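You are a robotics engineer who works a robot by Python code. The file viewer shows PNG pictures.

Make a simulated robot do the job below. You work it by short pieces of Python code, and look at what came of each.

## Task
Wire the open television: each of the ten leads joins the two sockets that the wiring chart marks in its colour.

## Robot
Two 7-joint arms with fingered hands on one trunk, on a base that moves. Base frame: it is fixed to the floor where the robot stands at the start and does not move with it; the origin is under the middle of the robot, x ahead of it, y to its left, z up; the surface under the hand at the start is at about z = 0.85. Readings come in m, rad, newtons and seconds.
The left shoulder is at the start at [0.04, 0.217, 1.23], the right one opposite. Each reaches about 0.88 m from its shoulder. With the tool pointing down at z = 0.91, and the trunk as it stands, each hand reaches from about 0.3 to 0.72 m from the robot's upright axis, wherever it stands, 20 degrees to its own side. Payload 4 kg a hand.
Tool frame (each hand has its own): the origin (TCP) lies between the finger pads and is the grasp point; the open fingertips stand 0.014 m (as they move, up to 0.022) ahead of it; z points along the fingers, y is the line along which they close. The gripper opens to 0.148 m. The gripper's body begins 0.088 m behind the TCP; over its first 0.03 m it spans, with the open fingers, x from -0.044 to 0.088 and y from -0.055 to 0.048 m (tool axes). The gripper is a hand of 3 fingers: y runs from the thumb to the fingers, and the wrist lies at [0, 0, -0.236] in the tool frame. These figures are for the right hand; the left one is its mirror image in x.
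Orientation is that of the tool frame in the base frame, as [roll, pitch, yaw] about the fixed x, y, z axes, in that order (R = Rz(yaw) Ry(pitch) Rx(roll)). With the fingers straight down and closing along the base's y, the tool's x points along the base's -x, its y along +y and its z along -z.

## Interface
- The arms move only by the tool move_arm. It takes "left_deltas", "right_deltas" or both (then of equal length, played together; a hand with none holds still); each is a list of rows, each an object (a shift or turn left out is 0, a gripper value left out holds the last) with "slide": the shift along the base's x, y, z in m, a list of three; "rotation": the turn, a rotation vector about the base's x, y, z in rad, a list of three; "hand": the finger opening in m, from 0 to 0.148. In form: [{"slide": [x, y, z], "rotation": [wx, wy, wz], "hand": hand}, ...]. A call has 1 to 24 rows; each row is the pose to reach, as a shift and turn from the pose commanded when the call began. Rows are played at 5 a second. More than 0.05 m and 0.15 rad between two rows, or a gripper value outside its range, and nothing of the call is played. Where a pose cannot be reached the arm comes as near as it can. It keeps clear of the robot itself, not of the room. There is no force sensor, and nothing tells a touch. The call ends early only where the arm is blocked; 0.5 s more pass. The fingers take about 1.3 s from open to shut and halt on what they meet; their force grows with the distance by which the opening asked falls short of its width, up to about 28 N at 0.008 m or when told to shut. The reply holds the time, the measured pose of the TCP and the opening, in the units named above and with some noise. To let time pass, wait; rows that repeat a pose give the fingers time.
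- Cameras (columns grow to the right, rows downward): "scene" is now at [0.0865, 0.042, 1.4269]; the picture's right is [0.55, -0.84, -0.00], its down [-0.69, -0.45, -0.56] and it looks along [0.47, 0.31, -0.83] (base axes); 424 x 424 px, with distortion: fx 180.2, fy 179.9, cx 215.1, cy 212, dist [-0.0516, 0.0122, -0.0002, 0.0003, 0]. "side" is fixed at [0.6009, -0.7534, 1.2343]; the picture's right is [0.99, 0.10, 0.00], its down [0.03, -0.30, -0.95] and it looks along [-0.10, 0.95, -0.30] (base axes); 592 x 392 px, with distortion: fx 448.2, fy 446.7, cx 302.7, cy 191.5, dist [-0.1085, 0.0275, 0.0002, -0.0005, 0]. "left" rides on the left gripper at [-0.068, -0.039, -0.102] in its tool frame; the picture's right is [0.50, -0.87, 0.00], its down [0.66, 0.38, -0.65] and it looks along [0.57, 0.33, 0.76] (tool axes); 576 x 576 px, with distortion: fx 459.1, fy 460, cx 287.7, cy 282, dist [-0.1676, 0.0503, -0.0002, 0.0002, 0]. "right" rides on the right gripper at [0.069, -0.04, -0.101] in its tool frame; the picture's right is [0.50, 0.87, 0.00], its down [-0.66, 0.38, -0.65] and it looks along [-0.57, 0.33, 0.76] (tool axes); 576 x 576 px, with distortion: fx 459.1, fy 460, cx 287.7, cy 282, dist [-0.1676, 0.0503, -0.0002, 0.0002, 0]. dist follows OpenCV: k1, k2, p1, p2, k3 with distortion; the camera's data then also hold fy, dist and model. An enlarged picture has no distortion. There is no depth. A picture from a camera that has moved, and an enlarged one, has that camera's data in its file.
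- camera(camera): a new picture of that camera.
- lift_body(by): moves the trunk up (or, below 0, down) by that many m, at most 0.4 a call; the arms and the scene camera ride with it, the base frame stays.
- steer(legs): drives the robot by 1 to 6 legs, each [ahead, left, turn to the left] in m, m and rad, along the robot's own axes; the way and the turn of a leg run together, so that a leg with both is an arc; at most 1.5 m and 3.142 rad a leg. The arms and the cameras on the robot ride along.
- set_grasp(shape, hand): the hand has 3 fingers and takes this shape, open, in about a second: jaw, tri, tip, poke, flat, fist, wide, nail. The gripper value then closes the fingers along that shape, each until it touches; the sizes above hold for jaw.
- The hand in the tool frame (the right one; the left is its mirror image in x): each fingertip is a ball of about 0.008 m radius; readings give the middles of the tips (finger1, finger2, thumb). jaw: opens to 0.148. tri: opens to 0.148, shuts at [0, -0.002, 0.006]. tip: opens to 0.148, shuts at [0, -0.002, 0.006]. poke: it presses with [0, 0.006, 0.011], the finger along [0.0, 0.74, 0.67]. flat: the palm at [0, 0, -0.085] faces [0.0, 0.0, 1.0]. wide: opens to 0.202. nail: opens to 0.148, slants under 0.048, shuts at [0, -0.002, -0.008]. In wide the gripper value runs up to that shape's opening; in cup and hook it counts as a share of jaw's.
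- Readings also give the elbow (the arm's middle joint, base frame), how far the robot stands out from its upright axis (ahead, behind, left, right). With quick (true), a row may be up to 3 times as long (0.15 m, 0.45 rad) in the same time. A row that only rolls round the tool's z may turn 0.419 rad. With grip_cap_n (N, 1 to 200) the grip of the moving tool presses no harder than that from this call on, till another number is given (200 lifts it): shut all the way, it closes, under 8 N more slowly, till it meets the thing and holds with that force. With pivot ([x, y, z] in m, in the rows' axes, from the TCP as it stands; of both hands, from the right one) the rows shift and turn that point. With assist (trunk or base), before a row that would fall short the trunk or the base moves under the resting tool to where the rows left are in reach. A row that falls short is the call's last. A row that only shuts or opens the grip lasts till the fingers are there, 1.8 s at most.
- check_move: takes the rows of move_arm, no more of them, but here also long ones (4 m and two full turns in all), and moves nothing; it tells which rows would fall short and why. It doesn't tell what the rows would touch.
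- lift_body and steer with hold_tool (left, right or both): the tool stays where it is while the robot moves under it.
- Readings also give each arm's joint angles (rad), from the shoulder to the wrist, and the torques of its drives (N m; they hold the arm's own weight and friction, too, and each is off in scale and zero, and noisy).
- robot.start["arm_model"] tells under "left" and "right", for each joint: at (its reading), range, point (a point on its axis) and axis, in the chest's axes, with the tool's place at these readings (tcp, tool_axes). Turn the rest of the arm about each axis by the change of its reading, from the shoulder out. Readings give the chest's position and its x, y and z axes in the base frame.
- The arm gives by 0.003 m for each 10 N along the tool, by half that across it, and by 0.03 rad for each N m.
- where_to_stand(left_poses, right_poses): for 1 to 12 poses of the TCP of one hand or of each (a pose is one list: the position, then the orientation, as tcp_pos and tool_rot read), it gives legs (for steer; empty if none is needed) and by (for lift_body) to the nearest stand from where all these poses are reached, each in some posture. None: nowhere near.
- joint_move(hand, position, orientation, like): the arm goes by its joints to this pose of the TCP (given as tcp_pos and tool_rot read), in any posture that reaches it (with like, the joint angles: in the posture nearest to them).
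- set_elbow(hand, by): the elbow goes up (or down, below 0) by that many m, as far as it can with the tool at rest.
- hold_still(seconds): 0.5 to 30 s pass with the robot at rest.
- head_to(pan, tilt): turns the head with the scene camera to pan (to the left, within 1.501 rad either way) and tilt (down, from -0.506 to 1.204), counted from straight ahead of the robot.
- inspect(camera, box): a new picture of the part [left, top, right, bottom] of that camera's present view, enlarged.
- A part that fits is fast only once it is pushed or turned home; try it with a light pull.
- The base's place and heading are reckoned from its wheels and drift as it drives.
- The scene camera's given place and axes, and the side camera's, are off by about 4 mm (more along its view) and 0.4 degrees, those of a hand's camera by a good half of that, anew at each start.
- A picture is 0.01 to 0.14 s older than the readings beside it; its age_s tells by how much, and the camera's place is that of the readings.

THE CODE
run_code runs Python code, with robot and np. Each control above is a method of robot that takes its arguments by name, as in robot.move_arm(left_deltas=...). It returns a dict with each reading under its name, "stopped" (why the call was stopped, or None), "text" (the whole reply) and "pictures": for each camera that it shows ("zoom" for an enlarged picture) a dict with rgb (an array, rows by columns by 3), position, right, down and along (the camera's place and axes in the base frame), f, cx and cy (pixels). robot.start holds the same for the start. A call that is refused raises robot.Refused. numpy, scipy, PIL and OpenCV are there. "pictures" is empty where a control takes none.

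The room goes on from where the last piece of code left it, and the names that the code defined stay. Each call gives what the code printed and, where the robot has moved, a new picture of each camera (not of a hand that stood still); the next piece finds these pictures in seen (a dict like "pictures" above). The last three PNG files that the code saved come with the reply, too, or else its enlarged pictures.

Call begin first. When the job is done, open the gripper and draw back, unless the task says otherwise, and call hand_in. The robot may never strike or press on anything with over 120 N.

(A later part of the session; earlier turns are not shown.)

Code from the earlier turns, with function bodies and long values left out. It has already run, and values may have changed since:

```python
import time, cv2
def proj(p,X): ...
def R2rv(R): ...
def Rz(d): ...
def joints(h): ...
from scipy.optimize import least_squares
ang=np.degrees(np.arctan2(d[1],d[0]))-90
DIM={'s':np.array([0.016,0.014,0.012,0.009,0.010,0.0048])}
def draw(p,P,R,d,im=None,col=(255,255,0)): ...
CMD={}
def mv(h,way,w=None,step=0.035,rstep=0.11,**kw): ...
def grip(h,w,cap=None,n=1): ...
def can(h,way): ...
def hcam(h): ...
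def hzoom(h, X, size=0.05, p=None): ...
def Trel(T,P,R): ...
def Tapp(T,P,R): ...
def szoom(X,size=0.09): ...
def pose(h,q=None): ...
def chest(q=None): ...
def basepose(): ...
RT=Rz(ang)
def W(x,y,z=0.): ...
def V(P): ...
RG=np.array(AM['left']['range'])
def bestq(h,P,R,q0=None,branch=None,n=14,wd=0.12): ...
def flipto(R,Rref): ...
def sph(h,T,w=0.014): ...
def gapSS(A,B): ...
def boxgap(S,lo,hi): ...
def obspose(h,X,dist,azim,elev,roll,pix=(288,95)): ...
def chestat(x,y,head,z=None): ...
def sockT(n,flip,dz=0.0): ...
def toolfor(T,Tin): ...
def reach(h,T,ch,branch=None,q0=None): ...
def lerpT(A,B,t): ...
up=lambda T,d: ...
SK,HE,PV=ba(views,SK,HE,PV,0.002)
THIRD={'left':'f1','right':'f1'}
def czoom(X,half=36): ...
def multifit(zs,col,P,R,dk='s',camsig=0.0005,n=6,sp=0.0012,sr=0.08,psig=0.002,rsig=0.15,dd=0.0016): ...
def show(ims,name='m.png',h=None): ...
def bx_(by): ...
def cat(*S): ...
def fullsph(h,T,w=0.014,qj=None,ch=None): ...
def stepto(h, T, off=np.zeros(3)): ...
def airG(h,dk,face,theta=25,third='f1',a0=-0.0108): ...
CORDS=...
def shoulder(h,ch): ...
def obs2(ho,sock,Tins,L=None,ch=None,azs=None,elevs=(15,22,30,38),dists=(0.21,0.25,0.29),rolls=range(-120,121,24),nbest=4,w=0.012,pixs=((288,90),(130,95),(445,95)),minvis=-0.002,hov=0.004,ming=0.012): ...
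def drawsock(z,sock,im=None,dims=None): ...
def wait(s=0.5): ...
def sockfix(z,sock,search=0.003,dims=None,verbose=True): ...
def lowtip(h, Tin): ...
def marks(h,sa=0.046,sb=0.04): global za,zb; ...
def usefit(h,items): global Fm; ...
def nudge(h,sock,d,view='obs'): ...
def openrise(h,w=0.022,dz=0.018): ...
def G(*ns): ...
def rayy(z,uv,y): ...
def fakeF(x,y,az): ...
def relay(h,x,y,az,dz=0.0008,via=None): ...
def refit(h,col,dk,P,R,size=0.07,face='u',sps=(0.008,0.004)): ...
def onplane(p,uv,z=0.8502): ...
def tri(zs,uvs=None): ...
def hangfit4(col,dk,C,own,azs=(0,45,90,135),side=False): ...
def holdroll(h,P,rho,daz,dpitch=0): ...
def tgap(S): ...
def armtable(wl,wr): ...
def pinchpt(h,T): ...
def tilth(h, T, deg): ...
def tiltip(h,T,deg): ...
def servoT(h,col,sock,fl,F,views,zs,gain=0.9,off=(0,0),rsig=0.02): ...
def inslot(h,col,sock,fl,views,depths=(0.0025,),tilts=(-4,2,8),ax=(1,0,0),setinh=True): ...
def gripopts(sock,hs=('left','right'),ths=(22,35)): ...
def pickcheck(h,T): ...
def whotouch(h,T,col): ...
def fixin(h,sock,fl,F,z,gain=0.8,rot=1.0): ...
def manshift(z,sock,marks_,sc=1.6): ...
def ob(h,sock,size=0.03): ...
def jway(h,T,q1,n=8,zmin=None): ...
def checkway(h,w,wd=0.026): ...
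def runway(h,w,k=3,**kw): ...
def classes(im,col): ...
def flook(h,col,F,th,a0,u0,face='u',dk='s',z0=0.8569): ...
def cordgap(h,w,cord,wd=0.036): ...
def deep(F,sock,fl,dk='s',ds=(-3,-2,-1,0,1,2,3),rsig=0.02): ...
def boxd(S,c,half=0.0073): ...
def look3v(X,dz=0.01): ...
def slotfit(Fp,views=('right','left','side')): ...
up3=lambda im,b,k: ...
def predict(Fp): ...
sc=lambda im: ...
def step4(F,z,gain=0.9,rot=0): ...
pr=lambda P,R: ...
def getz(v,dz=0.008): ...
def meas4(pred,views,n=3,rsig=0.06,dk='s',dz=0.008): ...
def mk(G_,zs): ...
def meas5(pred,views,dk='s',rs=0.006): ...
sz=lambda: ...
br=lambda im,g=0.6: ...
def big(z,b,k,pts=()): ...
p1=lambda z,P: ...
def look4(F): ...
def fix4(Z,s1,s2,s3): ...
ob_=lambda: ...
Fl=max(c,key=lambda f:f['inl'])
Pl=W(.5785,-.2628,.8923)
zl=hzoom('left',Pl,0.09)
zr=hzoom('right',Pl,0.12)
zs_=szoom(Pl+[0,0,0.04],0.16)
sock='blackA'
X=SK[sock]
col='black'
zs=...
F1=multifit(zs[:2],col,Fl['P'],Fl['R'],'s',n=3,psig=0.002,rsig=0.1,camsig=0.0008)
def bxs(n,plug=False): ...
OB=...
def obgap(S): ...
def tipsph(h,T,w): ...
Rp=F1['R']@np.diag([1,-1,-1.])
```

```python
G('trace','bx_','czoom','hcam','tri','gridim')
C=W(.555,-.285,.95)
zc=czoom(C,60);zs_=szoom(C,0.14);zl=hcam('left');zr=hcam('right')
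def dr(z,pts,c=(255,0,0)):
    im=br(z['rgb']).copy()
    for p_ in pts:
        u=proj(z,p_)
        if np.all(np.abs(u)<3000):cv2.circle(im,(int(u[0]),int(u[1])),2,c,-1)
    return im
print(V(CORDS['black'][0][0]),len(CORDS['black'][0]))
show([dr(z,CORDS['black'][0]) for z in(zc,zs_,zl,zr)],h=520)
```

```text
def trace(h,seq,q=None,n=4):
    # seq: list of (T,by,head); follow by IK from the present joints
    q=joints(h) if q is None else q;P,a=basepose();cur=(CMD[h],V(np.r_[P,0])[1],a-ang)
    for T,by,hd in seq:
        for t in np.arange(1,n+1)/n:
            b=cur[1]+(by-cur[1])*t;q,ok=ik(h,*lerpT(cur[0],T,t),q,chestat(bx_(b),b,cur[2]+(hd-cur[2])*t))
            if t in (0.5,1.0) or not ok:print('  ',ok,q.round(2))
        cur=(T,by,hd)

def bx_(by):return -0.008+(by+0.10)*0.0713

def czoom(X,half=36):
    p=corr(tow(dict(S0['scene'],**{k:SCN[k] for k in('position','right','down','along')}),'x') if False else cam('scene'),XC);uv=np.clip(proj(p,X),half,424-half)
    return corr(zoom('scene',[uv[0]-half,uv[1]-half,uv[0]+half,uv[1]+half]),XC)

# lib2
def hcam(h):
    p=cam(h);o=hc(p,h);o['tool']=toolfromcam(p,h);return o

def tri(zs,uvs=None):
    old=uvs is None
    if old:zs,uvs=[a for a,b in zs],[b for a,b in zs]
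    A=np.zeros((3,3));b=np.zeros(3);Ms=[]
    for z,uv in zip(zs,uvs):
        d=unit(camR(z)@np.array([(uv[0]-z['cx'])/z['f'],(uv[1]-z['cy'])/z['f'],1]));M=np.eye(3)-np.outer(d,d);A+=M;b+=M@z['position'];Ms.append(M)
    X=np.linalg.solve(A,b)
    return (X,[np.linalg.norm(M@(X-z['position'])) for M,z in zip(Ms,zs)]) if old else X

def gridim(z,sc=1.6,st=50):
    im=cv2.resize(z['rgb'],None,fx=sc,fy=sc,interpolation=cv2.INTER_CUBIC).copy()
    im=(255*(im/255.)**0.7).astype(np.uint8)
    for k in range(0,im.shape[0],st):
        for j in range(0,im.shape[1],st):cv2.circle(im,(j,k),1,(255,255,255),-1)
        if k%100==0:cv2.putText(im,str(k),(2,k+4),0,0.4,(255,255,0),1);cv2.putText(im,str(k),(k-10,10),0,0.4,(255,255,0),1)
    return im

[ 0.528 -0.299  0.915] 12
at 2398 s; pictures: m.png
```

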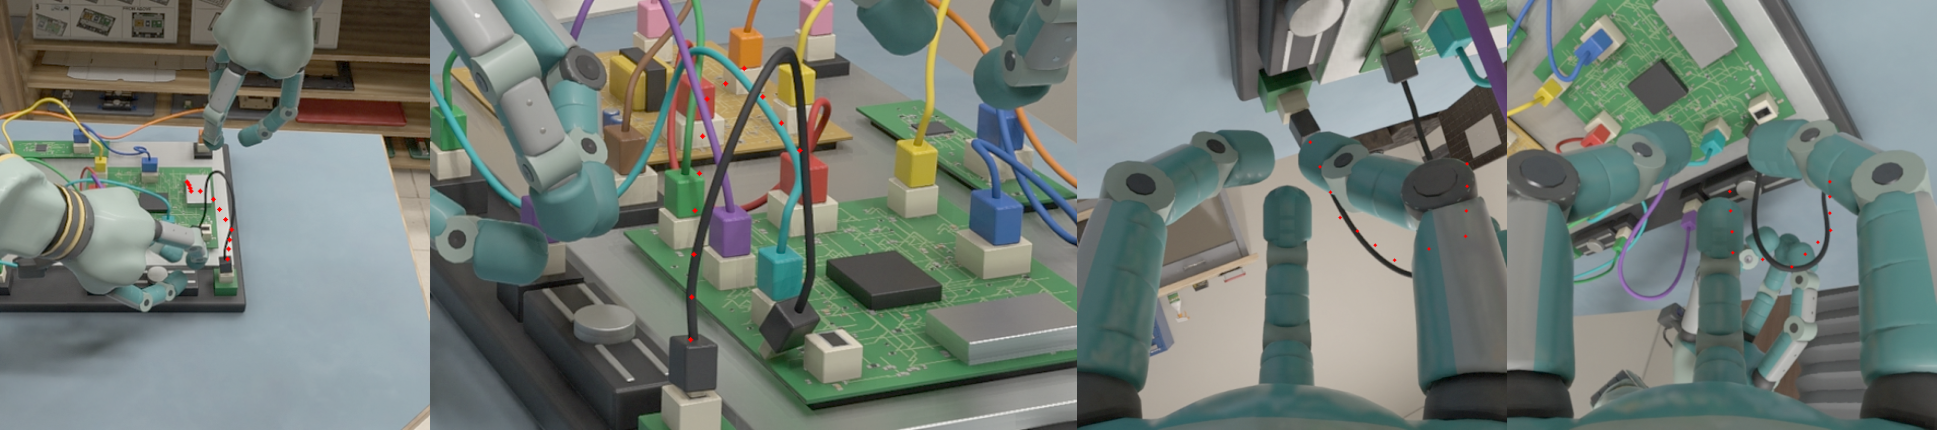

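```python
from scipy.interpolate import CubicSpline
def polyd(U,L):
    L=np.array(L,float);A,B=L[:-1],L[1:];d=B-A
    t=np.clip(((U[:,None]-A[None])*d[None]).sum(2)/(d**2).sum(1),0,1);return np.linalg.norm(U[:,None]-(A[None]+t[...,None]*d[None]),axis=2).min(1)
Ls=(np.array([(693,335),(693,290),(700,220),(715,160),(740,100),(770,60),(790,50),(802,75),(805,150),(808,230),(808,290),(798,307)])-[430,0])/1.0935*zs_['rgb'].shape[0]/393.2
Lc=np.array([(227,262),(232,230),(235,200),(228,180),(217,171),(208,178),(206,200),(205,222)])*zc['rgb'].shape[0]/430
Lr=(np.array([(1758,170),(1753,220),(1760,255),(1788,268),(1820,252),(1828,200)])-[1507,0])*576/430
Bt=SK['blackB']+[0,0,0.019];At=F1['P']-0.016*F1['R'][:,0]
def curve(x,n=60):
    Pp=np.r_[[Bt],x.reshape(-1,3),[At]];return CubicSpline(np.linspace(0,1,len(Pp)),Pp)(np.linspace(0,1,n))
x0=np.array([W(.53,-.302,.95),W(.545,-.305,.985),W(.565,-.295,.992),W(.578,-.282,.965),W(.581,-.277,.93)]).ravel()
def res(x):
    Cc=curve(x);r=[]
    for z,L,wt in((zs_,Ls,1),(zc,Lc,0.7),(zr,Lr,0.7)):
        U=np.array([proj(z,p_) for p_ in Cc]);pp=z['f']/np.linalg.norm(C-z['position']);r+=list(wt*polyd(L,U)/pp*1000)
    s=np.linalg.norm(np.diff(Cc,axis=0),axis=1);return np.r_[r,(s-s.mean())*300,np.diff(Cc,2,axis=0).ravel()*300]
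s=least_squares(res,x0,x_scale=1e-3);BC=curve(s.x);print(np.abs(s.fun[:26]).round(1));print(np.array([V(p_) for p_ in BC[::4]]).round(3),np.linalg.norm(np.diff(BC,axis=0),axis=1).sum())
CORDS['black']=(BC,np.full(len(BC),0.002))
print(np.array([V(p_) for p_ in CORDS['teal'][0]]).round(3)[[0,1,2,3,4,5,6,7,-8,-7,-6,-5,-4,-3,-2,-1]])
for th in(22,30,38):
  for dz in(-15,-8,0,8,15):
    T=Tapp((F1['P'],Rp),*airG('right','s','s',th,'f1',-0.012));T=(T[0]+0.0015*Rp[:,2],T[1]);c=F1['P']-0.012*Rp[:,0];T=(c+Rz(dz)@(T[0]-c),Rz(dz)@T[1])
    S=tipsph('right',T,0.029);print(th,dz,{k:float(v) for k,v in obgap(S).items() if v<8},'cord by finger',[round(1000*gapSS((S[0][9*k:9*k+9],S[1][9*k:9*k+9]),CORDS['black']),1) for k in range(3)],'palm %.1f'%(1000*gapSS((S[0][27:],S[1][27:]),CORDS['black'])),'teal %.1f'%(1000*gapSS(S,CORDS['teal'])),[V(S[0][9*k+4]).round(3).tolist() for k in range(3)])
show([dr(z,BC) for z in(zc,zs_,zl,zr)],h=520)
```

```text
[0.1 0.3 0.3 0.5 0.6 0.1 0.1 0.1 0.  0.5 0.2 0.4 3.1 0.8 1.6 0.9 0.7 0.7 0.4 0.5 1.  0.2 0.8 0.6 2.1 0.2]
[[ 0.528 -0.299  0.916]
 [ 0.528 -0.298  0.933]
 [ 0.53  -0.299  0.951]
 [ 0.533 -0.3    0.97 ]
 [ 0.538 -0.299  0.986]
 [ 0.547 -0.296  0.998]
 [ 0.557 -0.29   1.005]
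 [ 0.567 -0.283  1.005]
 [ 0.574 -0.278  0.997]
 [ 0.577 -0.275  0.983]
 [ 0.579 -0.275  0.966]
 [ 0.58  -0.276  0.95 ]
 [ 0.581 -0.278  0.935]
 [ 0.581 -0.278  0.922]
 [ 0.581 -0.275  0.912]] 0.21884031659977715
[[ 0.528  0.09   0.917]
 [ 0.528  0.09   0.935]
 [ 0.526  0.077  0.934]
 [ 0.525  0.065  0.932]
 [ 0.524  0.052  0.931]
 [ 0.522  0.04   0.93 ]
 [ 0.522  0.027  0.928]
 [ 0.521  0.014  0.926]
 [ 0.6   -0.175  0.962]
 [ 0.602 -0.188  0.961]
 [ 0.605 -0.2    0.96 ]
 [ 0.603 -0.212  0.955]
 [ 0.6   -0.223  0.95 ]
 [ 0.598 -0.235  0.945]
 [ 0.594 -0.236  0.932]
 [ 0.591 -0.236  0.92 ]]
22 -15 {'blackA': -1.0, 'tealA': -3.9} cord by finger [np.float64(13.9), np.float64(8.0), np.float64(-18.9)] palm -13.1 teal -3.6 [[0.583, -0.216, 0.959], [0.625, -0.293, 0.946], [0.536, -0.29, 0.947]]
22 -8 {'blackA': -0.4, 'tealA': -0.2} cord by finger [np.float64(13.5), np.float64(8.2), np.float64(-18.1)] palm -12.5 teal 0.6 [[0.576, -0.216, 0.959], [0.628, -0.287, 0.946], [0.539, -0.296, 0.947]]
22 0 {'blackA': 0.9, 'tealA': 4.1} cord by finger [np.float64(12.8), np.float64(8.5), np.float64(-15.1)] palm -11.7 teal 5.3 [[0.569, -0.217, 0.959], [0.63, -0.281, 0.946], [0.543, -0.301, 0.947]]
22 8 {'blackA': 2.6} cord by finger [np.float64(12.0), np.float64(8.8), np.float64(-11.7)] palm -10.9 teal 10.0 [[0.562, -0.219, 0.959], [0.631, -0.274, 0.946], [0.548, -0.306, 0.947]]
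22 15 {'blackA': 4.3} cord by finger [np.float64(11.2), np.float64(9.0), np.float64(-8.6)] palm -10.2 teal 13.9 [[0.556, -0.221, 0.959], [0.631, -0.267, 0.946], [0.553, -0.31, 0.947]]
30 -15 {'blackA': -0.6, 'tealA': -5.4} cord by finger [np.float64(23.3), np.float64(7.9), np.float64(-9.7)] palm -6.0 teal -1.5 [[0.583, -0.208, 0.951], [0.625, -0.287, 0.948], [0.536, -0.284, 0.95]]
30 -8 {'blackA': -0.0, 'tealA': -1.0} cord by finger [np.float64(23.4), np.float64(8.2), np.float64(-12.3)] palm -6.2 teal 2.3 [[0.576, -0.208, 0.951], [0.627, -0.281, 0.948], [0.538, -0.29, 0.95]]
30 0 {'blackA': 1.3, 'tealA': 4.1} cord by finger [np.float64(23.4), np.float64(8.5), np.float64(-15.0)] palm -6.4 teal 6.9 [[0.567, -0.21, 0.951], [0.628, -0.274, 0.948], [0.542, -0.295, 0.95]]
30 8 {'blackA': 2.9} cord by finger [np.float64(23.4), np.float64(8.8), np.float64(-17.0)] palm -6.8 teal 11.5 [[0.559, -0.212, 0.951], [0.629, -0.268, 0.948], [0.546, -0.3, 0.95]]
30 15 {'blackA': 4.6} cord by finger [np.float64(23.1), np.float64(9.0), np.float64(-17.7)] palm -7.1 teal 14.6 [[0.552, -0.215, 0.951], [0.628, -0.262, 0.948], [0.55, -0.304, 0.95]]
38 -15 {'blackA': -0.3, 'tealA': -5.8} cord by finger [np.float64(23.6), np.float64(7.9), np.float64(2.3)] palm 4.8 teal 2.0 [[0.583, -0.202, 0.942], [0.625, -0.28, 0.951], [0.536, -0.278, 0.952]]
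38 -8 {'blackA': 0.3, 'tealA': -1.0} cord by finger [np.float64(23.6), np.float64(8.2), np.float64(0.2)] palm 4.4 teal 5.2 [[0.575, -0.203, 0.942], [0.626, -0.275, 0.951], [0.538, -0.283, 0.952]]
38 0 {'blackA': 1.6, 'tealA': 4.0} cord by finger [np.float64(23.7), np.float64(8.5), np.float64(-2.3)] palm 3.8 teal 9.4 [[0.566, -0.204, 0.942], [0.627, -0.268, 0.951], [0.54, -0.289, 0.952]]
38 8 {'blackA': 3.3, 'tealA': 7.9} cord by finger [np.float64(23.7), np.float64(8.8), np.float64(-5.0)] palm 2.9 teal 13.7 [[0.557, -0.207, 0.942], [0.626, -0.262, 0.951], [0.543, -0.294, 0.952]]
38 15 {'blackA': 4.9, 'tealA': 7.8} cord by finger [np.float64(23.6), np.float64(9.0), np.float64(-7.5)] palm 2.0 teal 13.0 [[0.549, -0.21, 0.942], [0.625, -0.256, 0.951], [0.547, -0.298, 0.952]]
at 2398 s; pictures: m.png
```

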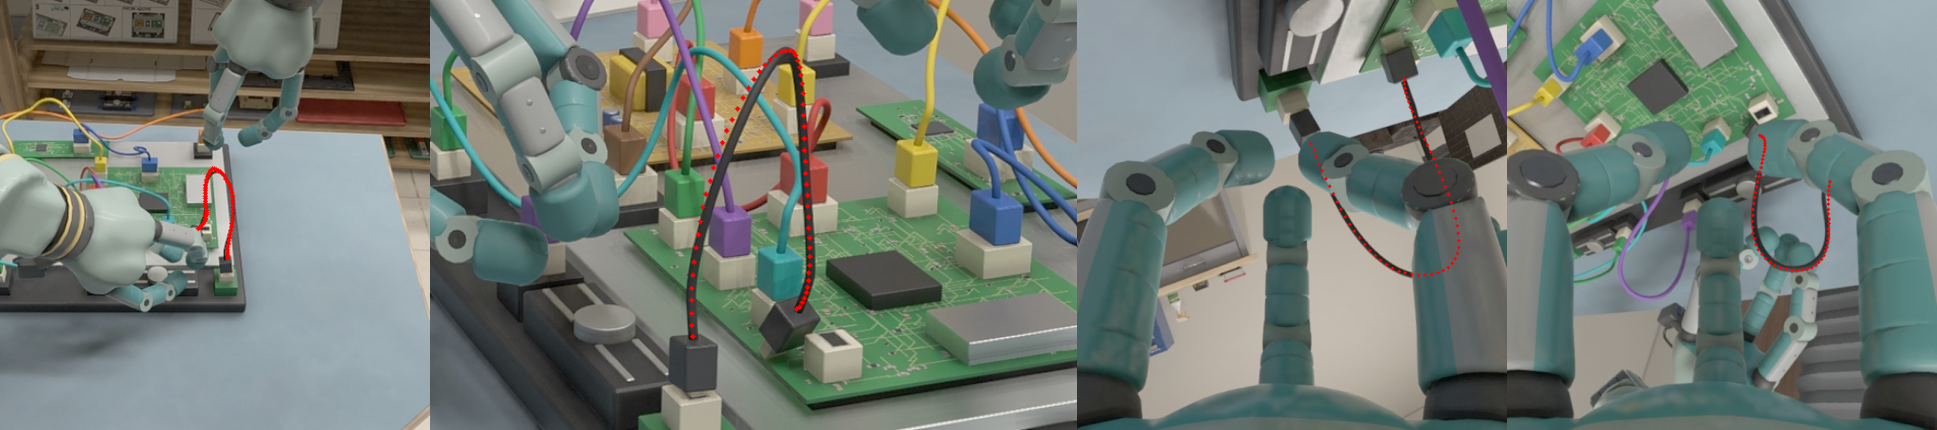

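```python
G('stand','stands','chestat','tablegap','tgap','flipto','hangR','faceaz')
print(basepose()[1]-ang,V(np.r_[basepose()[0],0]))
def pickT2(th,third,dz=4,a0=-0.012,du=0.0015,F_=None):
    F_=F_ or dict(P=F1['P'],R=Rp);R_=F_['R'];T=Tapp((F_['P'],R_),*airG('right','s','s',th,third,a0));T=(T[0]+du*R_[:,2],T[1]);c=F_['P']+a0*R_[:,0];return (c+Rz(dz)@(T[0]-c),Rz(dz)@T[1])
for third in('f1','f2','thumb'):
  for th in(30,38):
    Gp=airG('right','s','s',th,third,-0.012);Tp=pickT2(th,third)
    Ti_=max([Tapp(sockT(sock,f_),*Gp) for f_ in(0,1)],key=lambda T:-V(T[1][:,2])[0])
    for hd in(0,15,25,35):
        ch=chestat(bx_(-0.22),-0.22,hd);m1,q1=reach('right',Tp,ch);m2,q2=reach('right',Ti_,ch,q0=q1)
        print(third,th,hd,'pick %.2f'%m1,None if q1 is None else q1.round(1),'ins %.2f'%m2,None if q2 is None else q2.round(1))
```

```text
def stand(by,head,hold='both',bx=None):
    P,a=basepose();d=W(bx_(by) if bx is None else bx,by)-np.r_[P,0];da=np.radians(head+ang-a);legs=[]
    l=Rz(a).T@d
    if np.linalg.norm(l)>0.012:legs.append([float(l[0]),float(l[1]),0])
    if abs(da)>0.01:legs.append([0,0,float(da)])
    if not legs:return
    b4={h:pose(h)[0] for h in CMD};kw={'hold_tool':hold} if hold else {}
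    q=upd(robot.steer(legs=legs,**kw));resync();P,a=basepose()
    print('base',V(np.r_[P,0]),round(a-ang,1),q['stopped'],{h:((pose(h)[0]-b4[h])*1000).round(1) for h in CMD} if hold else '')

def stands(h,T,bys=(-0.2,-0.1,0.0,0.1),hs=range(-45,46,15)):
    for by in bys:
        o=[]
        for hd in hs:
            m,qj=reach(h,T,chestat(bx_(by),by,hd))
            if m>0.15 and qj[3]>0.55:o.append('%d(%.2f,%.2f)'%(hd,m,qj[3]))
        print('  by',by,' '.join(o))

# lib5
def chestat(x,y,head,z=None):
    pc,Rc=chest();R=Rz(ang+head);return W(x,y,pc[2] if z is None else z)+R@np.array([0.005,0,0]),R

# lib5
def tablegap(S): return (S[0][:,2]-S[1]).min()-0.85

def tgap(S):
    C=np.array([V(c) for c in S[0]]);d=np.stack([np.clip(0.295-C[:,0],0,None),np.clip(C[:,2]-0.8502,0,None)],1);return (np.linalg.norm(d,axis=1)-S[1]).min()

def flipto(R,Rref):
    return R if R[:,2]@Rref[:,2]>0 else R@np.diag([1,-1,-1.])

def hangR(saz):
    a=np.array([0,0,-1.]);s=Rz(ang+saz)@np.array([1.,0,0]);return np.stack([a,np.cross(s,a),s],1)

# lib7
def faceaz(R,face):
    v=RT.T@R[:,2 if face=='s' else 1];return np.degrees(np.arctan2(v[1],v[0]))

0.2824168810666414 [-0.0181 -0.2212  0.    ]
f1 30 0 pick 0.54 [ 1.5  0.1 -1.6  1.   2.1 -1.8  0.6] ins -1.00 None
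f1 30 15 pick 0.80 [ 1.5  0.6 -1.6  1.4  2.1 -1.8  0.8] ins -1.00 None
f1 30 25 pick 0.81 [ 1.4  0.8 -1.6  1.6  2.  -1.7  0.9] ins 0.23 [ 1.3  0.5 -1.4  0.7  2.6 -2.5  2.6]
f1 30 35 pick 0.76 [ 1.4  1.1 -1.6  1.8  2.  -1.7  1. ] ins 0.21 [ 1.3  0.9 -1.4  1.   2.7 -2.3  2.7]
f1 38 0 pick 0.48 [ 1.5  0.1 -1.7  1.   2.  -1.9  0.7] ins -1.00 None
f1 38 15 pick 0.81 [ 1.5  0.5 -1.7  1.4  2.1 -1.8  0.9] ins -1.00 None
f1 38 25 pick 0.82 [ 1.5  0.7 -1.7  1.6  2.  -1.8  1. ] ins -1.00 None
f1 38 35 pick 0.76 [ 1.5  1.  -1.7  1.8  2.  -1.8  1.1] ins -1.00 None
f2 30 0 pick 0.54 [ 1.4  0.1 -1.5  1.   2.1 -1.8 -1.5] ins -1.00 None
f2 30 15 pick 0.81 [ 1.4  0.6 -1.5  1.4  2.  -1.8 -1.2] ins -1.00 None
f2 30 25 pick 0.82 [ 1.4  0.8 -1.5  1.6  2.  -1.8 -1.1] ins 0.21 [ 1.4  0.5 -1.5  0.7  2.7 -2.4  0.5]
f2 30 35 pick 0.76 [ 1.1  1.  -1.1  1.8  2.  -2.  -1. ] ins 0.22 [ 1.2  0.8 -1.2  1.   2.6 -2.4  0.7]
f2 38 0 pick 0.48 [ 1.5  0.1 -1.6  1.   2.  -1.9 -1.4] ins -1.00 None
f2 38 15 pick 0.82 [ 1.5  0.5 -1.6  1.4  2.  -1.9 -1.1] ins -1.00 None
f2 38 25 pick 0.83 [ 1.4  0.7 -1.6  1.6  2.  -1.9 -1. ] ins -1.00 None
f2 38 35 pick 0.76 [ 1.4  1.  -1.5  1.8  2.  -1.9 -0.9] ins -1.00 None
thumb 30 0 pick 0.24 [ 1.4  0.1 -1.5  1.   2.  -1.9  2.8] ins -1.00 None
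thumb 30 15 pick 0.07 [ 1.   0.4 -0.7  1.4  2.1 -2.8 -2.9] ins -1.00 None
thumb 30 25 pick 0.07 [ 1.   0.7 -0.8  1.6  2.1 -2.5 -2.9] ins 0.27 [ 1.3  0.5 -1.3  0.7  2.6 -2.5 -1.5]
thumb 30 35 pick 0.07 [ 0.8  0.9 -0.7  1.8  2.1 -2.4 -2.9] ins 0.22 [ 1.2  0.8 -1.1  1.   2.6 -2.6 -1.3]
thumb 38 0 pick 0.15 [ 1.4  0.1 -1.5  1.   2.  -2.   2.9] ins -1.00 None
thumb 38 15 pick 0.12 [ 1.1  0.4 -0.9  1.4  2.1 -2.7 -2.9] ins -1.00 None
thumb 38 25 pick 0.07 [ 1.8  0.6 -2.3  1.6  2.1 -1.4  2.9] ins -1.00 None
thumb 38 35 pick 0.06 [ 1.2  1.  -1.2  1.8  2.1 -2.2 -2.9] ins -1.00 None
at 2398 s; pictures: none, as the robot has not moved
```

```python
z0=chest()[0][2]
for th in(22,28,34):
  Gp=airG('right','s','s',th,'f2',-0.012)
  Ti_=max([Tapp(sockT(sock,f_),*Gp) for f_ in(0,1)],key=lambda T:-V(T[1][:,2])[0])
  for by in(-0.22,-0.12):
   for dz in(-0.08,0,0.08):
    o=[]
    for hd in(10,20,30):
        ch=chestat(bx_(by),by,hd,z0+dz);m2,q2=reach('right',Ti_,ch,q0=np.array([1.4,0.5,-1.5,0.8,2.6,-2.4,0.5]))
        o.append('%d: %.2f %s'%(hd,m2,None if q2 is None else q2[2:6].round(1)))
    print(th,by,dz,' | '.join(o))
print(robot.start['text'][:200] if 'text' in robot.start else '', robot.start.get('stands out'))
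```

```text
22 -0.22 -0.08 10: -1.00 None | 20: 0.20 [-1.3  0.9  2.7 -2.6] | 30: 0.18 [-1.5  1.2  2.7 -2.3]
22 -0.22 0 10: -1.00 None | 20: 0.41 [-1.4  0.8  2.5 -2.3] | 30: 0.38 [-1.4  1.1  2.5 -2.2]
22 -0.22 0.08 10: -1.00 None | 20: 0.58 [-1.3  0.6  2.2 -2.1] | 30: 0.57 [-1.3  1.   2.3 -2. ]
22 -0.12 -0.08 10: 0.21 [-1.4  0.7  2.7 -2.6] | 20: 0.17 [-1.5  1.   2.7 -2.4] | 30: 0.17 [-1.6  1.3  2.7 -2.3]
22 -0.12 0 10: 0.46 [-1.4  0.6  2.4 -2.3] | 20: 0.39 [-1.4  1.   2.5 -2.3] | 30: 0.38 [-1.4  1.2  2.5 -2.2]
22 -0.12 0.08 10: 0.18 [-1.7  0.2  2.4 -2.1] | 20: 0.60 [-1.3  0.9  2.3 -2.1] | 30: 0.57 [-1.3  1.1  2.3 -2. ]
28 -0.22 -0.08 10: -1.00 None | 20: -1.00 None | 30: -1.00 None
28 -0.22 0 10: -1.00 None | 20: 0.28 [-1.4  0.5  2.6 -2.4] | 30: 0.25 [-1.5  0.9  2.6 -2.3]
28 -0.22 0.08 10: -1.00 None | 20: -1.00 None | 30: 0.45 [-1.4  0.7  2.4 -2.2]
28 -0.12 -0.08 10: -1.00 None | 20: -1.00 None | 30: -1.00 None
28 -0.12 0 10: -1.00 None | 20: 0.26 [-1.5  0.8  2.6 -2.4] | 30: 0.26 [-1.2  1.1  2.6 -2.5]
28 -0.12 0.08 10: -1.00 None | 20: 0.51 [-1.3  0.5  2.3 -2.3] | 30: 0.44 [-1.3  0.9  2.4 -2.2]
34 -0.22 -0.08 10: -1.00 None | 20: -1.00 None | 30: -1.00 None
34 -0.22 0 10: -1.00 None | 20: -1.00 None | 30: 0.15 [-1.1  0.7  2.7 -2.7]
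34 -0.22 0.08 10: -1.00 None | 20: -1.00 None | 30: 0.23 [-1.5  0.3  2.6 -2.3]
34 -0.12 -0.08 10: -1.00 None | 20: -1.00 None | 30: -1.00 None
34 -0.12 0 10: -1.00 None | 20: 0.12 [-1.2  0.4  2.7 -2.7] | 30: 0.10 [-1.5  0.9  2.8 -2.5]
34 -0.12 0.08 10: -1.00 None | 20: -1.00 None | 30: 0.32 [-1.4  0.6  2.5 -2.3]
clock: 0.0
left_tcp_pos: [0.4132, 0.4268, 1.1482]
left_tool_rot: [3.141, -0.001, -3.139]
left_width: 0.1478
left_shape: jaw
left_fingertips: [[-0.0706, 0.0404, 0.0059], [0.0707, 0.0414, 0.0061], [0.0, [0.604, 0.276, 0.569, 0.293]
at 2398 s; pictures: none, as the robot has not moved
```

```python
THIRD['right']='f1'
for th in(18,24,30):
  for dz in(6,12,18):
    T=pickT2(th,'f1',dz);S=tipsph('right',T,0.029)
    print(th,dz,{k:float(v) for k,v in obgap(S).items() if v<8},'cord by finger',[float(round(1000*gapSS((S[0][9*k:9*k+9],S[1][9*k:9*k+9]),CORDS['black']),1)) for k in range(3)],'w/o base %.1f'%(1000*gapSS((S[0][18:26],S[1][18:26]),CORDS['black'])),'palm %.1f'%(1000*gapSS((S[0][27:],S[1][27:]),CORDS['black'])),'purple %.1f'%(1000*gapSS(S,CORDS['purple'])),[V(S[0][18+k]).round(3).tolist() for k in(4,7)])
Tp=pickT2(22,'f1',12);Gin=Trel(Tp,F1['P'],Rp)
Ti_=[toolfor(sockT(sock,f_),Gin) for f_ in(0,1)];fl=int(np.argmax([V(T[1][:,2])[0] for T in Ti_]));Ti=Ti_[fl]
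print('fl',fl,V(Ti[0]),V(Ti[1][:,2]),{k:float(v) for k,v in obgap(tipsph('right',Ti,0.0205)).items()})
print(bestq('right',*Tp),bestq('right',*Ti))
cb=CORDS.pop('black');o=obs2('left',sock,Ti,azs=range(90,151,10),nbest=6);CORDS['black']=cb
for T in o:print('gap to pick %.3f'%gapSS(fullsph('left',T,0.012),cat(fullsph('right',Tp,0.029),fullsph('right',up(Tp,0.06),0.029))))
```

```text
18 6 {'blackA': 2.0, 'tealA': 7.0} cord by finger [6.8, 8.7, -6.1] w/o base 6.4 palm -10.3 purple 26.7 [[0.548, -0.308, 0.946], [0.558, -0.31, 0.99]]
18 12 {'blackA': 3.4} cord by finger [6.3, 8.9, -3.2] w/o base 8.0 palm -9.3 purple 30.6 [[0.552, -0.311, 0.946], [0.562, -0.312, 0.99]]
18 18 {'blackA': 4.9} cord by finger [5.7, 9.2, -0.5] w/o base 7.6 palm -8.3 purple 35.0 [[0.556, -0.314, 0.946], [0.567, -0.314, 0.99]]
24 6 {'blackA': 2.3, 'tealA': 7.3} cord by finger [15.1, 8.7, -15.4] w/o base -2.0 palm -10.7 purple 22.3 [[0.546, -0.304, 0.948], [0.555, -0.301, 0.993]]
24 12 {'blackA': 3.6} cord by finger [14.4, 8.9, -13.0] w/o base 1.8 palm -10.3 purple 27.2 [[0.55, -0.307, 0.948], [0.558, -0.304, 0.993]]
24 18 {'blackA': 5.1} cord by finger [13.7, 9.1, -10.7] w/o base 5.5 palm -10.0 purple 32.5 [[0.554, -0.31, 0.948], [0.562, -0.306, 0.993]]
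30 6 {'blackA': 2.5, 'tealA': 7.5} cord by finger [23.4, 8.7, -16.6] w/o base -6.5 palm -6.7 purple 19.7 [[0.545, -0.299, 0.95], [0.552, -0.292, 0.995]]
30 12 {'blackA': 3.9} cord by finger [23.4, 8.9, -17.5] w/o base -5.4 palm -6.9 purple 25.3 [[0.548, -0.303, 0.95], [0.554, -0.295, 0.995]]
30 18 {'blackA': 5.3, 'tealA': 7.9} cord by finger [22.7, 9.1, -17.5] w/o base -2.9 palm -7.2 purple 31.3 [[0.552, -0.306, 0.95], [0.557, -0.298, 0.995]]
fl 0 [ 0.5795 -0.2802  0.9113] [ 0.3817 -0.0326 -0.9237] {'blackA': 5.0, 'tealA': 5.2, 'blackB': 0.2, 'purpleA': 39.1, 'pcb': 7.8}
(np.float64(0.27607815999442703), array([ 1.4207,  0.1701, -1.5083,  0.9842,  2.1401, -1.7893,  0.3927])) (np.float64(0.30465057762570336), array([ 1.3449,  0.3153, -1.5042,  1.5626,  1.5226, -1.7747, -0.4849]))
1298 candidates
sc -0.46 az 120 el 22 D 0.25 roll 48 vis 6.3 gap 0.013 cord 0.022 need 0.000 (445, 95) [ 0.479 -0.197  0.942] [ 1.   0.7 -1.2  2.1 -2.6  1.3  1.1]
sc -0.35 az 110 el 30 D 0.25 roll 72 vis 4.0 gap 0.020 cord 0.011 need 0.000 (288, 90) [ 0.516 -0.194  0.973] [ 1.   0.7 -1.2  2.1 -2.7  1.   0.9]
gap to pick 0.049
gap to pick 0.023
at 2398 s; pictures: none, as the robot has not moved
```

```python
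OB['blackB']=[(lo,hi+[0,0,0.003*i]) for i,(lo,hi) in enumerate(bxs('blackB',1))]
for th in(13,17,21):
  for dz in(4,8,12):
    Tp=pickT2(th,'f1',dz);Gin=Trel(Tp,F1['P'],Rp);Ti=toolfor(sockT(sock,0),Gin);S=tipsph('right',Tp,0.029)
    print(th,dz,'pick',{k:float(v) for k,v in obgap(S).items() if v<9},'cord %.1f'%(1000*gapSS((S[0][18:26],S[1][18:26]),CORDS['black'])),'ins',{k:float(v) for k,v in obgap(tipsph('right',Ti,0.0205)).items() if v<12},'open',{k:float(v) for k,v in obgap(tipsph('right',up(Ti,0.002),0.025)).items() if v<12})
Tp=pickT2(16,'f1',7);Gin=Trel(Tp,F1['P'],Rp);Ti=toolfor(sockT(sock,0),Gin)
fing=[i for i in range(27) if i%9<8]
for d in(0.12,0.1,0.08,0.06,0.04,0.02,0.01,0):
    T=(Tp[0]-d*Tp[1][:,2],Tp[1]);o_=[]
    for w in(0.03,0.04):
        S=tipsph('right',T,w);o_.append([float(round(1000*gapSS((S[0][9*k:9*k+8],S[1][9*k:9*k+8]),CORDS['black']),1)) for k in range(3)]+[float(round(1000*gapSS(S,CORDS['teal'])))])
    print(d,o_)
cb=CORDS.pop('black');o=obs2('left',sock,Ti,azs=range(100,141,10),nbest=6);CORDS['black']=cb
for T in o:
    w=[lerpT(CMD['left'],T,t) for t in np.arange(1,7)/6];checkway('left',w,0.012);print(can('left',w),'gap to pick %.3f'%gapSS(fullsph('left',T,0.012),fullsph('right',Tp,0.029)))
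```

```text
13 4 pick {'blackA': 1.4, 'tealA': 5.8} cord 8.4 ins {'blackA': 6.2, 'tealA': 5.9, 'blackB': 7.1, 'pcb': 11.4} open {'blackA': 9.2, 'tealA': 5.1, 'blackB': 6.0}
13 8 pick {'blackA': 2.3, 'tealA': 7.8} cord 8.3 ins {'blackA': 5.6, 'tealA': 5.5, 'blackB': 5.7, 'pcb': 11.5} open {'blackA': 8.6, 'tealA': 4.4, 'blackB': 4.4}
13 12 pick {'blackA': 3.3} cord 8.0 ins {'blackA': 5.0, 'tealA': 4.7, 'blackB': 4.7, 'pcb': 11.6} open {'blackA': 8.0, 'tealA': 3.9, 'blackB': 3.2}
17 4 pick {'blackA': 1.6, 'tealA': 6.0} cord 6.3 ins {'blackA': 6.1, 'tealA': 6.0, 'blackB': 5.8, 'pcb': 9.7} open {'blackA': 9.2, 'tealA': 5.2, 'blackB': 5.1, 'pcb': 11.0}
17 8 pick {'blackA': 2.5, 'tealA': 8.0} cord 8.2 ins {'blackA': 5.6, 'tealA': 5.6, 'blackB': 3.8, 'pcb': 9.8} open {'blackA': 8.7, 'tealA': 4.6, 'blackB': 3.3, 'pcb': 11.1}
17 12 pick {'blackA': 3.4} cord 8.0 ins {'blackA': 5.0, 'tealA': 5.0, 'blackB': 2.2, 'pcb': 9.9} open {'blackA': 8.0, 'tealA': 4.1, 'blackB': 2.0, 'pcb': 11.2}
21 4 pick {'blackA': 1.7, 'tealA': 6.2} cord 0.7 ins {'blackA': 6.1, 'tealA': 6.0, 'blackB': 3.6, 'pcb': 8.1} open {'blackA': 9.3, 'tealA': 5.2, 'blackB': 4.1, 'pcb': 9.2}
21 8 pick {'blackA': 2.6, 'tealA': 8.2} cord 3.4 ins {'blackA': 5.6, 'tealA': 5.7, 'blackB': 0.9, 'pcb': 8.1} open {'blackA': 8.7, 'tealA': 4.7, 'blackB': 1.5, 'pcb': 9.2}
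21 12 pick {'blackA': 3.5} cord 6.2 ins {'blackA': 5.0, 'tealA': 5.2, 'blackB': -1.3, 'pcb': 8.2} open {'blackA': 8.1, 'tealA': 4.2, 'blackB': -0.4, 'pcb': 9.4}
0.12 [[20.9, 35.3, 16.8, 79.0], [23.7, 39.8, 17.9, 79.0]]
0.1 [[9.4, 26.0, 8.2, 60.0], [13.5, 31.2, 9.6, 60.0]]
0.08 [[6.9, 20.2, 9.7, 42.0], [12.0, 25.6, 10.9, 42.0]]
0.06 [[10.5, 15.8, 8.3, 27.0], [15.7, 21.1, 12.7, 26.0]]
0.04 [[16.7, 12.6, 6.0, 17.0], [21.9, 17.7, 11.3, 16.0]]
0.02 [[23.9, 11.4, 6.5, 12.0], [26.2, 16.1, 11.2, 13.0]]
0.01 [[23.5, 10.4, 7.5, 9.0], [23.5, 14.9, 10.5, 10.0]]
0 [[22.5, 9.2, 8.7, 9.0], [22.5, 14.1, 9.3, 11.0]]
1048 candidates
sc -0.84 az 120 el 22 D 0.25 roll 24 vis 7.0 gap 0.011 cord 0.011 need 0.000 (445, 95) [ 0.486 -0.203  0.963] [ 1.   0.6 -1.   2.  -2.3  1.3  1.2]
sc -0.54 az 130 el 22 D 0.25 roll 24 vis 7.2 gap 0.019 cord 0.031 need 0.000 (445, 95) [ 0.474 -0.223  0.963] [ 1.   0.6 -1.1  2.1 -2.6  1.4  1.5]
sc -0.46 az 120 el 22 D 0.25 roll 48 vis 7.0 gap 0.030 cord 0.022 need 0.000 (445, 95) [ 0.479 -0.197  0.942] [ 1.   0.7 -1.2  2.1 -2.6  1.3  1.1]
sc -0.35 az 110 el 30 D 0.25 roll 72 vis 4.4 gap 0.034 cord 0.011 need 0.000 (288, 90) [ 0.516 -0.194  0.973] [ 1.   0.7 -1.2  2.1 -2.7  1.   0.9]
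table 0.098 tv 0.033 cords 0.008 chart 0.327 other 0.110 margin 0.36 j6 1.32 ok 1 [ 0.99  0.61 -1.04  1.98 -2.33  1.34  1.2 ]
(True, 'every row is in reach') gap to pick 0.039
table 0.098 tv 0.033 cords 0.018 chart 0.326 other 0.110 margin 0.25 j6 1.34 ok 1 [ 0.97  0.56 -1.06  2.1  -2.61  1.45  1.49]
(True, 'every row is in reach') gap to pick 0.028
table 0.098 tv 0.029 cords 0.013 chart 0.327 other 0.115 margin 0.23 j6 1.30 ok 1 [ 1.01  0.65 -1.21  2.12 -2.64  1.3   1.11]
(True, 'every row is in reach') gap to pick 0.057
table 0.103 tv 0.032 cords 0.010 chart 0.328 other 0.106 margin 0.20 j6 1.01 ok 1 [ 0.99  0.7  -1.19  2.08 -2.66  1.01  0.89]
(True, 'every row is in reach') gap to pick 0.028
at 2398 s; pictures: scene, side
```

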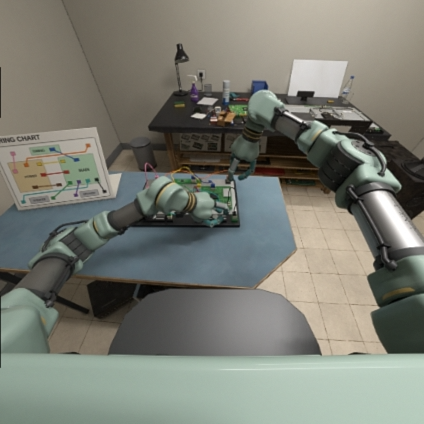

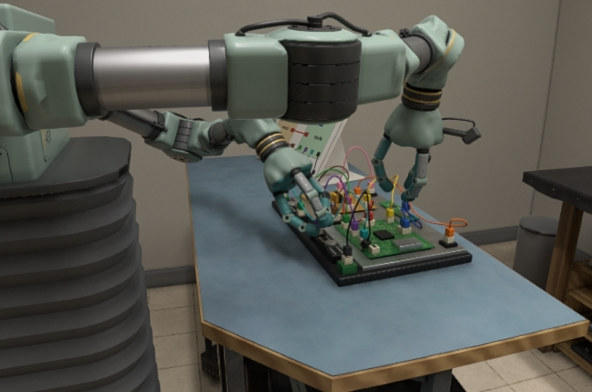

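```python
TO=o[2];w=[lerpT(CMD['left'],TO,t) for t in np.arange(1,7)/6];runway('left',w);wait(0.5)
Tpre=(Tp[0]-0.135*Tp[1][:,2],Tp[1]);c,q1=bestq('right',*Tpre);print(c,q1)
Tup=(CMD['right'][0]+[0,0,0.025],CMD['right'][1]);mv('right',[Tup],verbose=False)
w=jway('right',Tpre,q1,n=12);g=checkway('right',w,0.03)
if g[2]>0.015 and g[4]>0.03 and g[7]>0:
    runway('right',w,k=4);grip('right',0.038);wait(1.0)
print(joints('right').round(2),V(pose('right')[0]),V(Tpre[0]))
show([br(hcam('right')['rgb']),br(hzoom('left',F1['P'],0.08)['rgb']),szoom(C+[0,0,0.02],0.18)['rgb']],h=520)
```

```text
0.3316556262979944 [ 1.5245  0.2178 -1.2106  0.9173  2.3435 -2.1822  0.6025]
table 0.253 tv 0.122 cords 0.027 chart 0.514 other 0.090 margin 0.10 j6 1.67 ok 1 [ 1.82  0.21 -2.    0.92  2.76 -1.67  0.21]
[ 1.77  0.25 -1.8   0.96  2.63 -1.77  0.33] [ 0.5926 -0.2929  1.0437] [ 0.5924 -0.2933  1.042 ]
at 2413 s; pictures: scene, right, left, side, m.png
```

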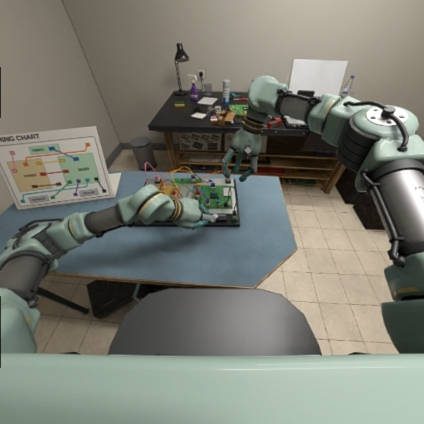

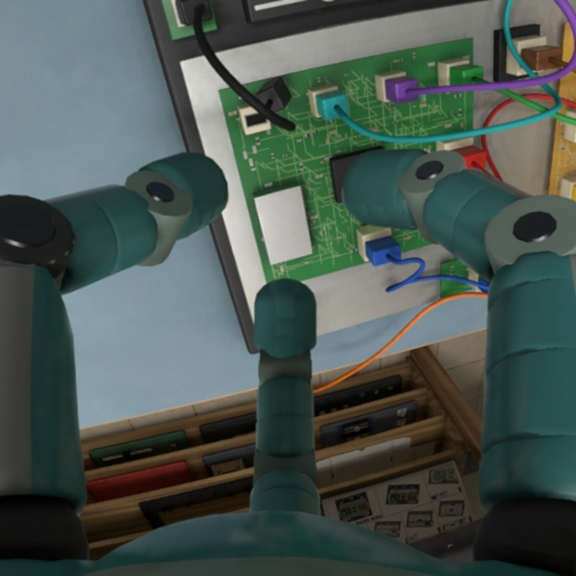

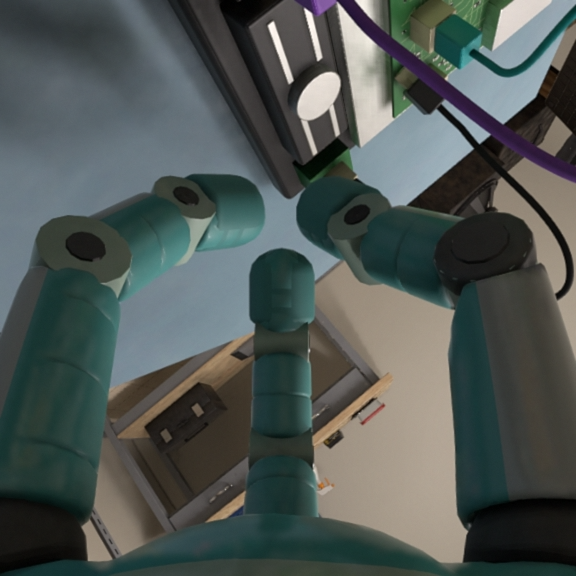

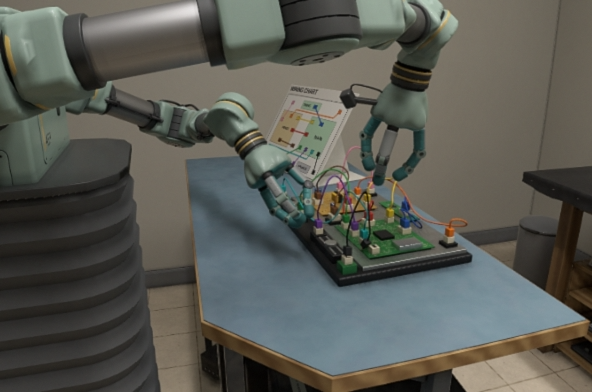

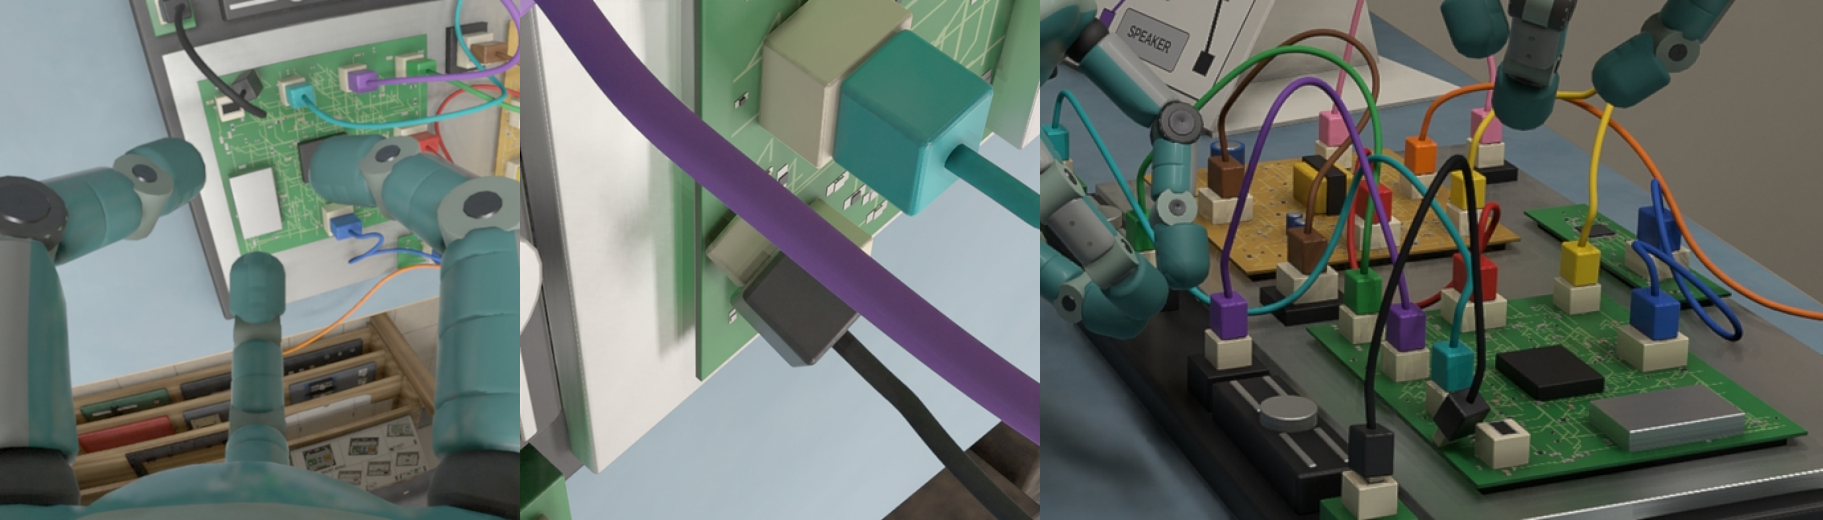

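```python
Ib=cat(fullsph('right',Ti,0.0205),fullsph('right',up(Ti,0.03),0.0205))
for az_,rl in((127,24),(127,40),(130,32),(127,52)):
    T=obspose('left',X,0.25,az_,22,rl,(445,95));print(az_,rl,'gap %.3f'%gapSS(fullsph('left',T,0.012),Ib),V(T[0]),end=' ');checkway('left',[T],0.012)
TO=obspose('left',X,0.25,127,22,40,(445,95));runway('left',[lerpT(CMD['left'],TO,t) for t in(0.5,1)])
mv('right',[(Tp[0]-0.075*Tp[1][:,2],Tp[1])],step=0.012,verbose=False);wait(0.5)
show([br(hcam('right')['rgb']),br(hzoom('left',F1['P'],0.08)['rgb']),szoom(C+[0,0,0.0],0.15)['rgb']],h=520)
```

```text
127 24 gap 0.013 [ 0.4772 -0.2166  0.9633] table 0.111 tv 0.056 cords 0.025 chart 0.332 other 0.075 margin 0.34 j6 1.42 ok 1 [ 0.97  0.58 -1.05  2.07 -2.53  1.42  1.41]
127 40 gap 0.036 [ 0.4715 -0.2136  0.9488] table 0.116 tv 0.046 cords 0.032 chart 0.332 other 0.089 margin 0.13 j6 1.45 ok 1 [ 1.    0.59 -1.17  2.15 -2.73  1.45  1.32]
130 32 gap 0.031 [ 0.4708 -0.2217  0.9561] table 0.110 tv 0.052 cords 0.035 chart 0.329 other 0.084 margin 0.15 j6 1.49 ok 1 [ 0.98  0.56 -1.12  2.14 -2.72  1.49  1.44]
127 52 gap 0.062 [ 0.4695 -0.2095  0.9378] table 0.123 tv 0.039 cords 0.038 chart 0.351 other 0.124 margin 0.06 j6 1.17 ok 0 [ 1.37  0.62 -1.7   2.18 -2.8   1.17  1.65]
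at 2416 s; pictures: scene, right, left, side, m.png
```

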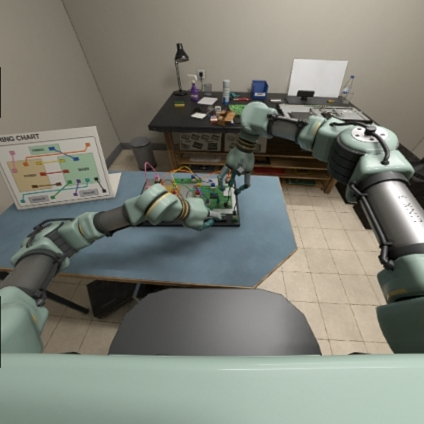

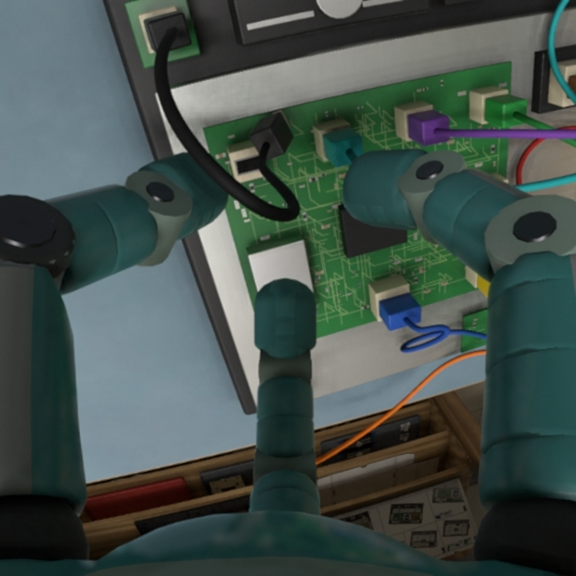

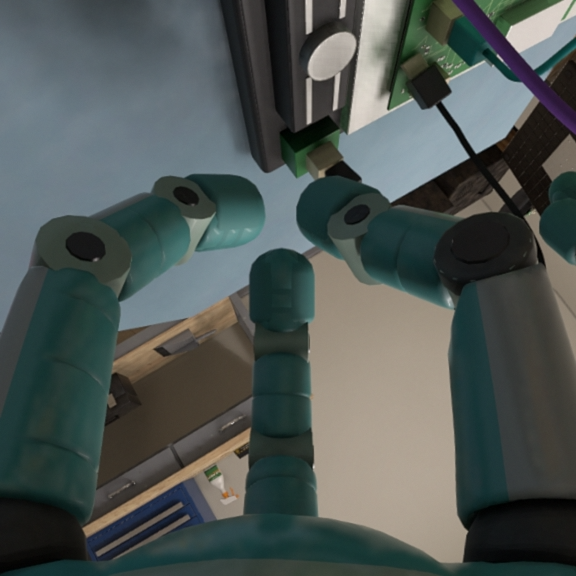

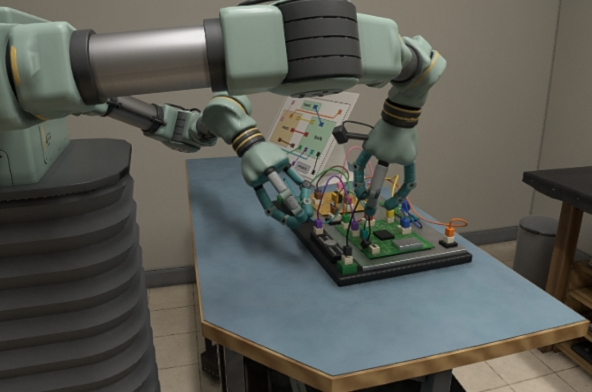

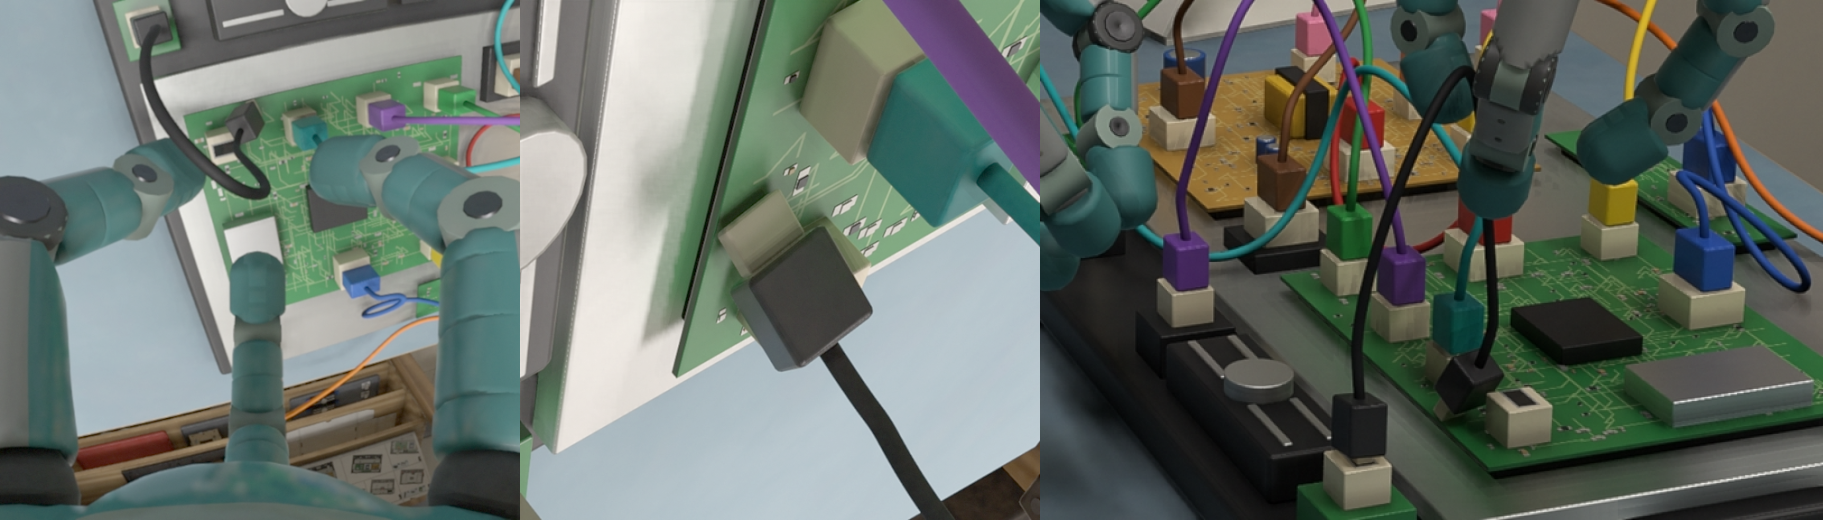

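```python
mv('right',[(Tp[0]-0.035*Tp[1][:,2],Tp[1])],step=0.01,verbose=False);grip('right',0.031);wait(0.8)
mv('right',[(Tp[0]-0.018*Tp[1][:,2],Tp[1])],step=0.006,verbose=False);wait(0.5);stepto('right',(Tp[0]-0.018*Tp[1][:,2],Tp[1]))
def loosefit(Fp,views=('right','left')):
    c_=Fp['P']-0.005*Fp['R'][:,0];zs=[hzoom(v,c_,0.05) if v!='side' else szoom(c_,0.03) for v in views]
    F_=multifit(zs,col,Fp['P'],Fp['R'],'s',n=2,psig=0.002,rsig=0.1,camsig=0.001)
    F_['R']=flipto(F_['R'],Fp['R']);F_['own']=dict(P=F_['P']+F_['offp'][0],R=F_['R']) if 'offp' in F_ else dict(P=F_['P']+F_['off'][0],R=F_['R'])
    print(F_['inl'],V(F_['P']),'moved',(RT.T@(F_['P']-Fp['P'])*1000).round(1),np.degrees(RT.T@R2rv(F_['R']@Fp['R'].T)).round(1),(F_['off']@RT*1000).round(1).tolist())
    print(' tips',lowtip('right',Trel(zs[0]['tool'],F_['own']['P'],F_['R'])).tolist(),'lag',((pose('right')[0]-CMD['right'][0])*1000).round(1));return F_
F2=loosefit(dict(P=F1['P'],R=Rp))
print('planned tips at grip',lowtip('right',Gin).tolist())
show([br(i) for i in F2['ims']]+[szoom(C+[0,0,0.0],0.15)['rgb']],h=520)
```

```text
149 [ 0.5799 -0.2621  0.8909] moved [ 1.5  0.9 -1.6] [-0.6 -0.2 -0.1] [[0.0, -0.2, 1.8], [-1.9, 1.9, 0.6]]
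 tips [[-23.2, 5.1, 36.9], [-30.7, -18.2, 5.6], [-33.5, 23.2, 0.9]] lag [-0.4 -0.1 -0.8]
planned tips at grip [[-4.2, 3.0, 32.2], [-12.0, -20.3, 1.0], [-14.8, 21.2, -3.6]]
at 2422 s; pictures: scene, right, side, m.png
```

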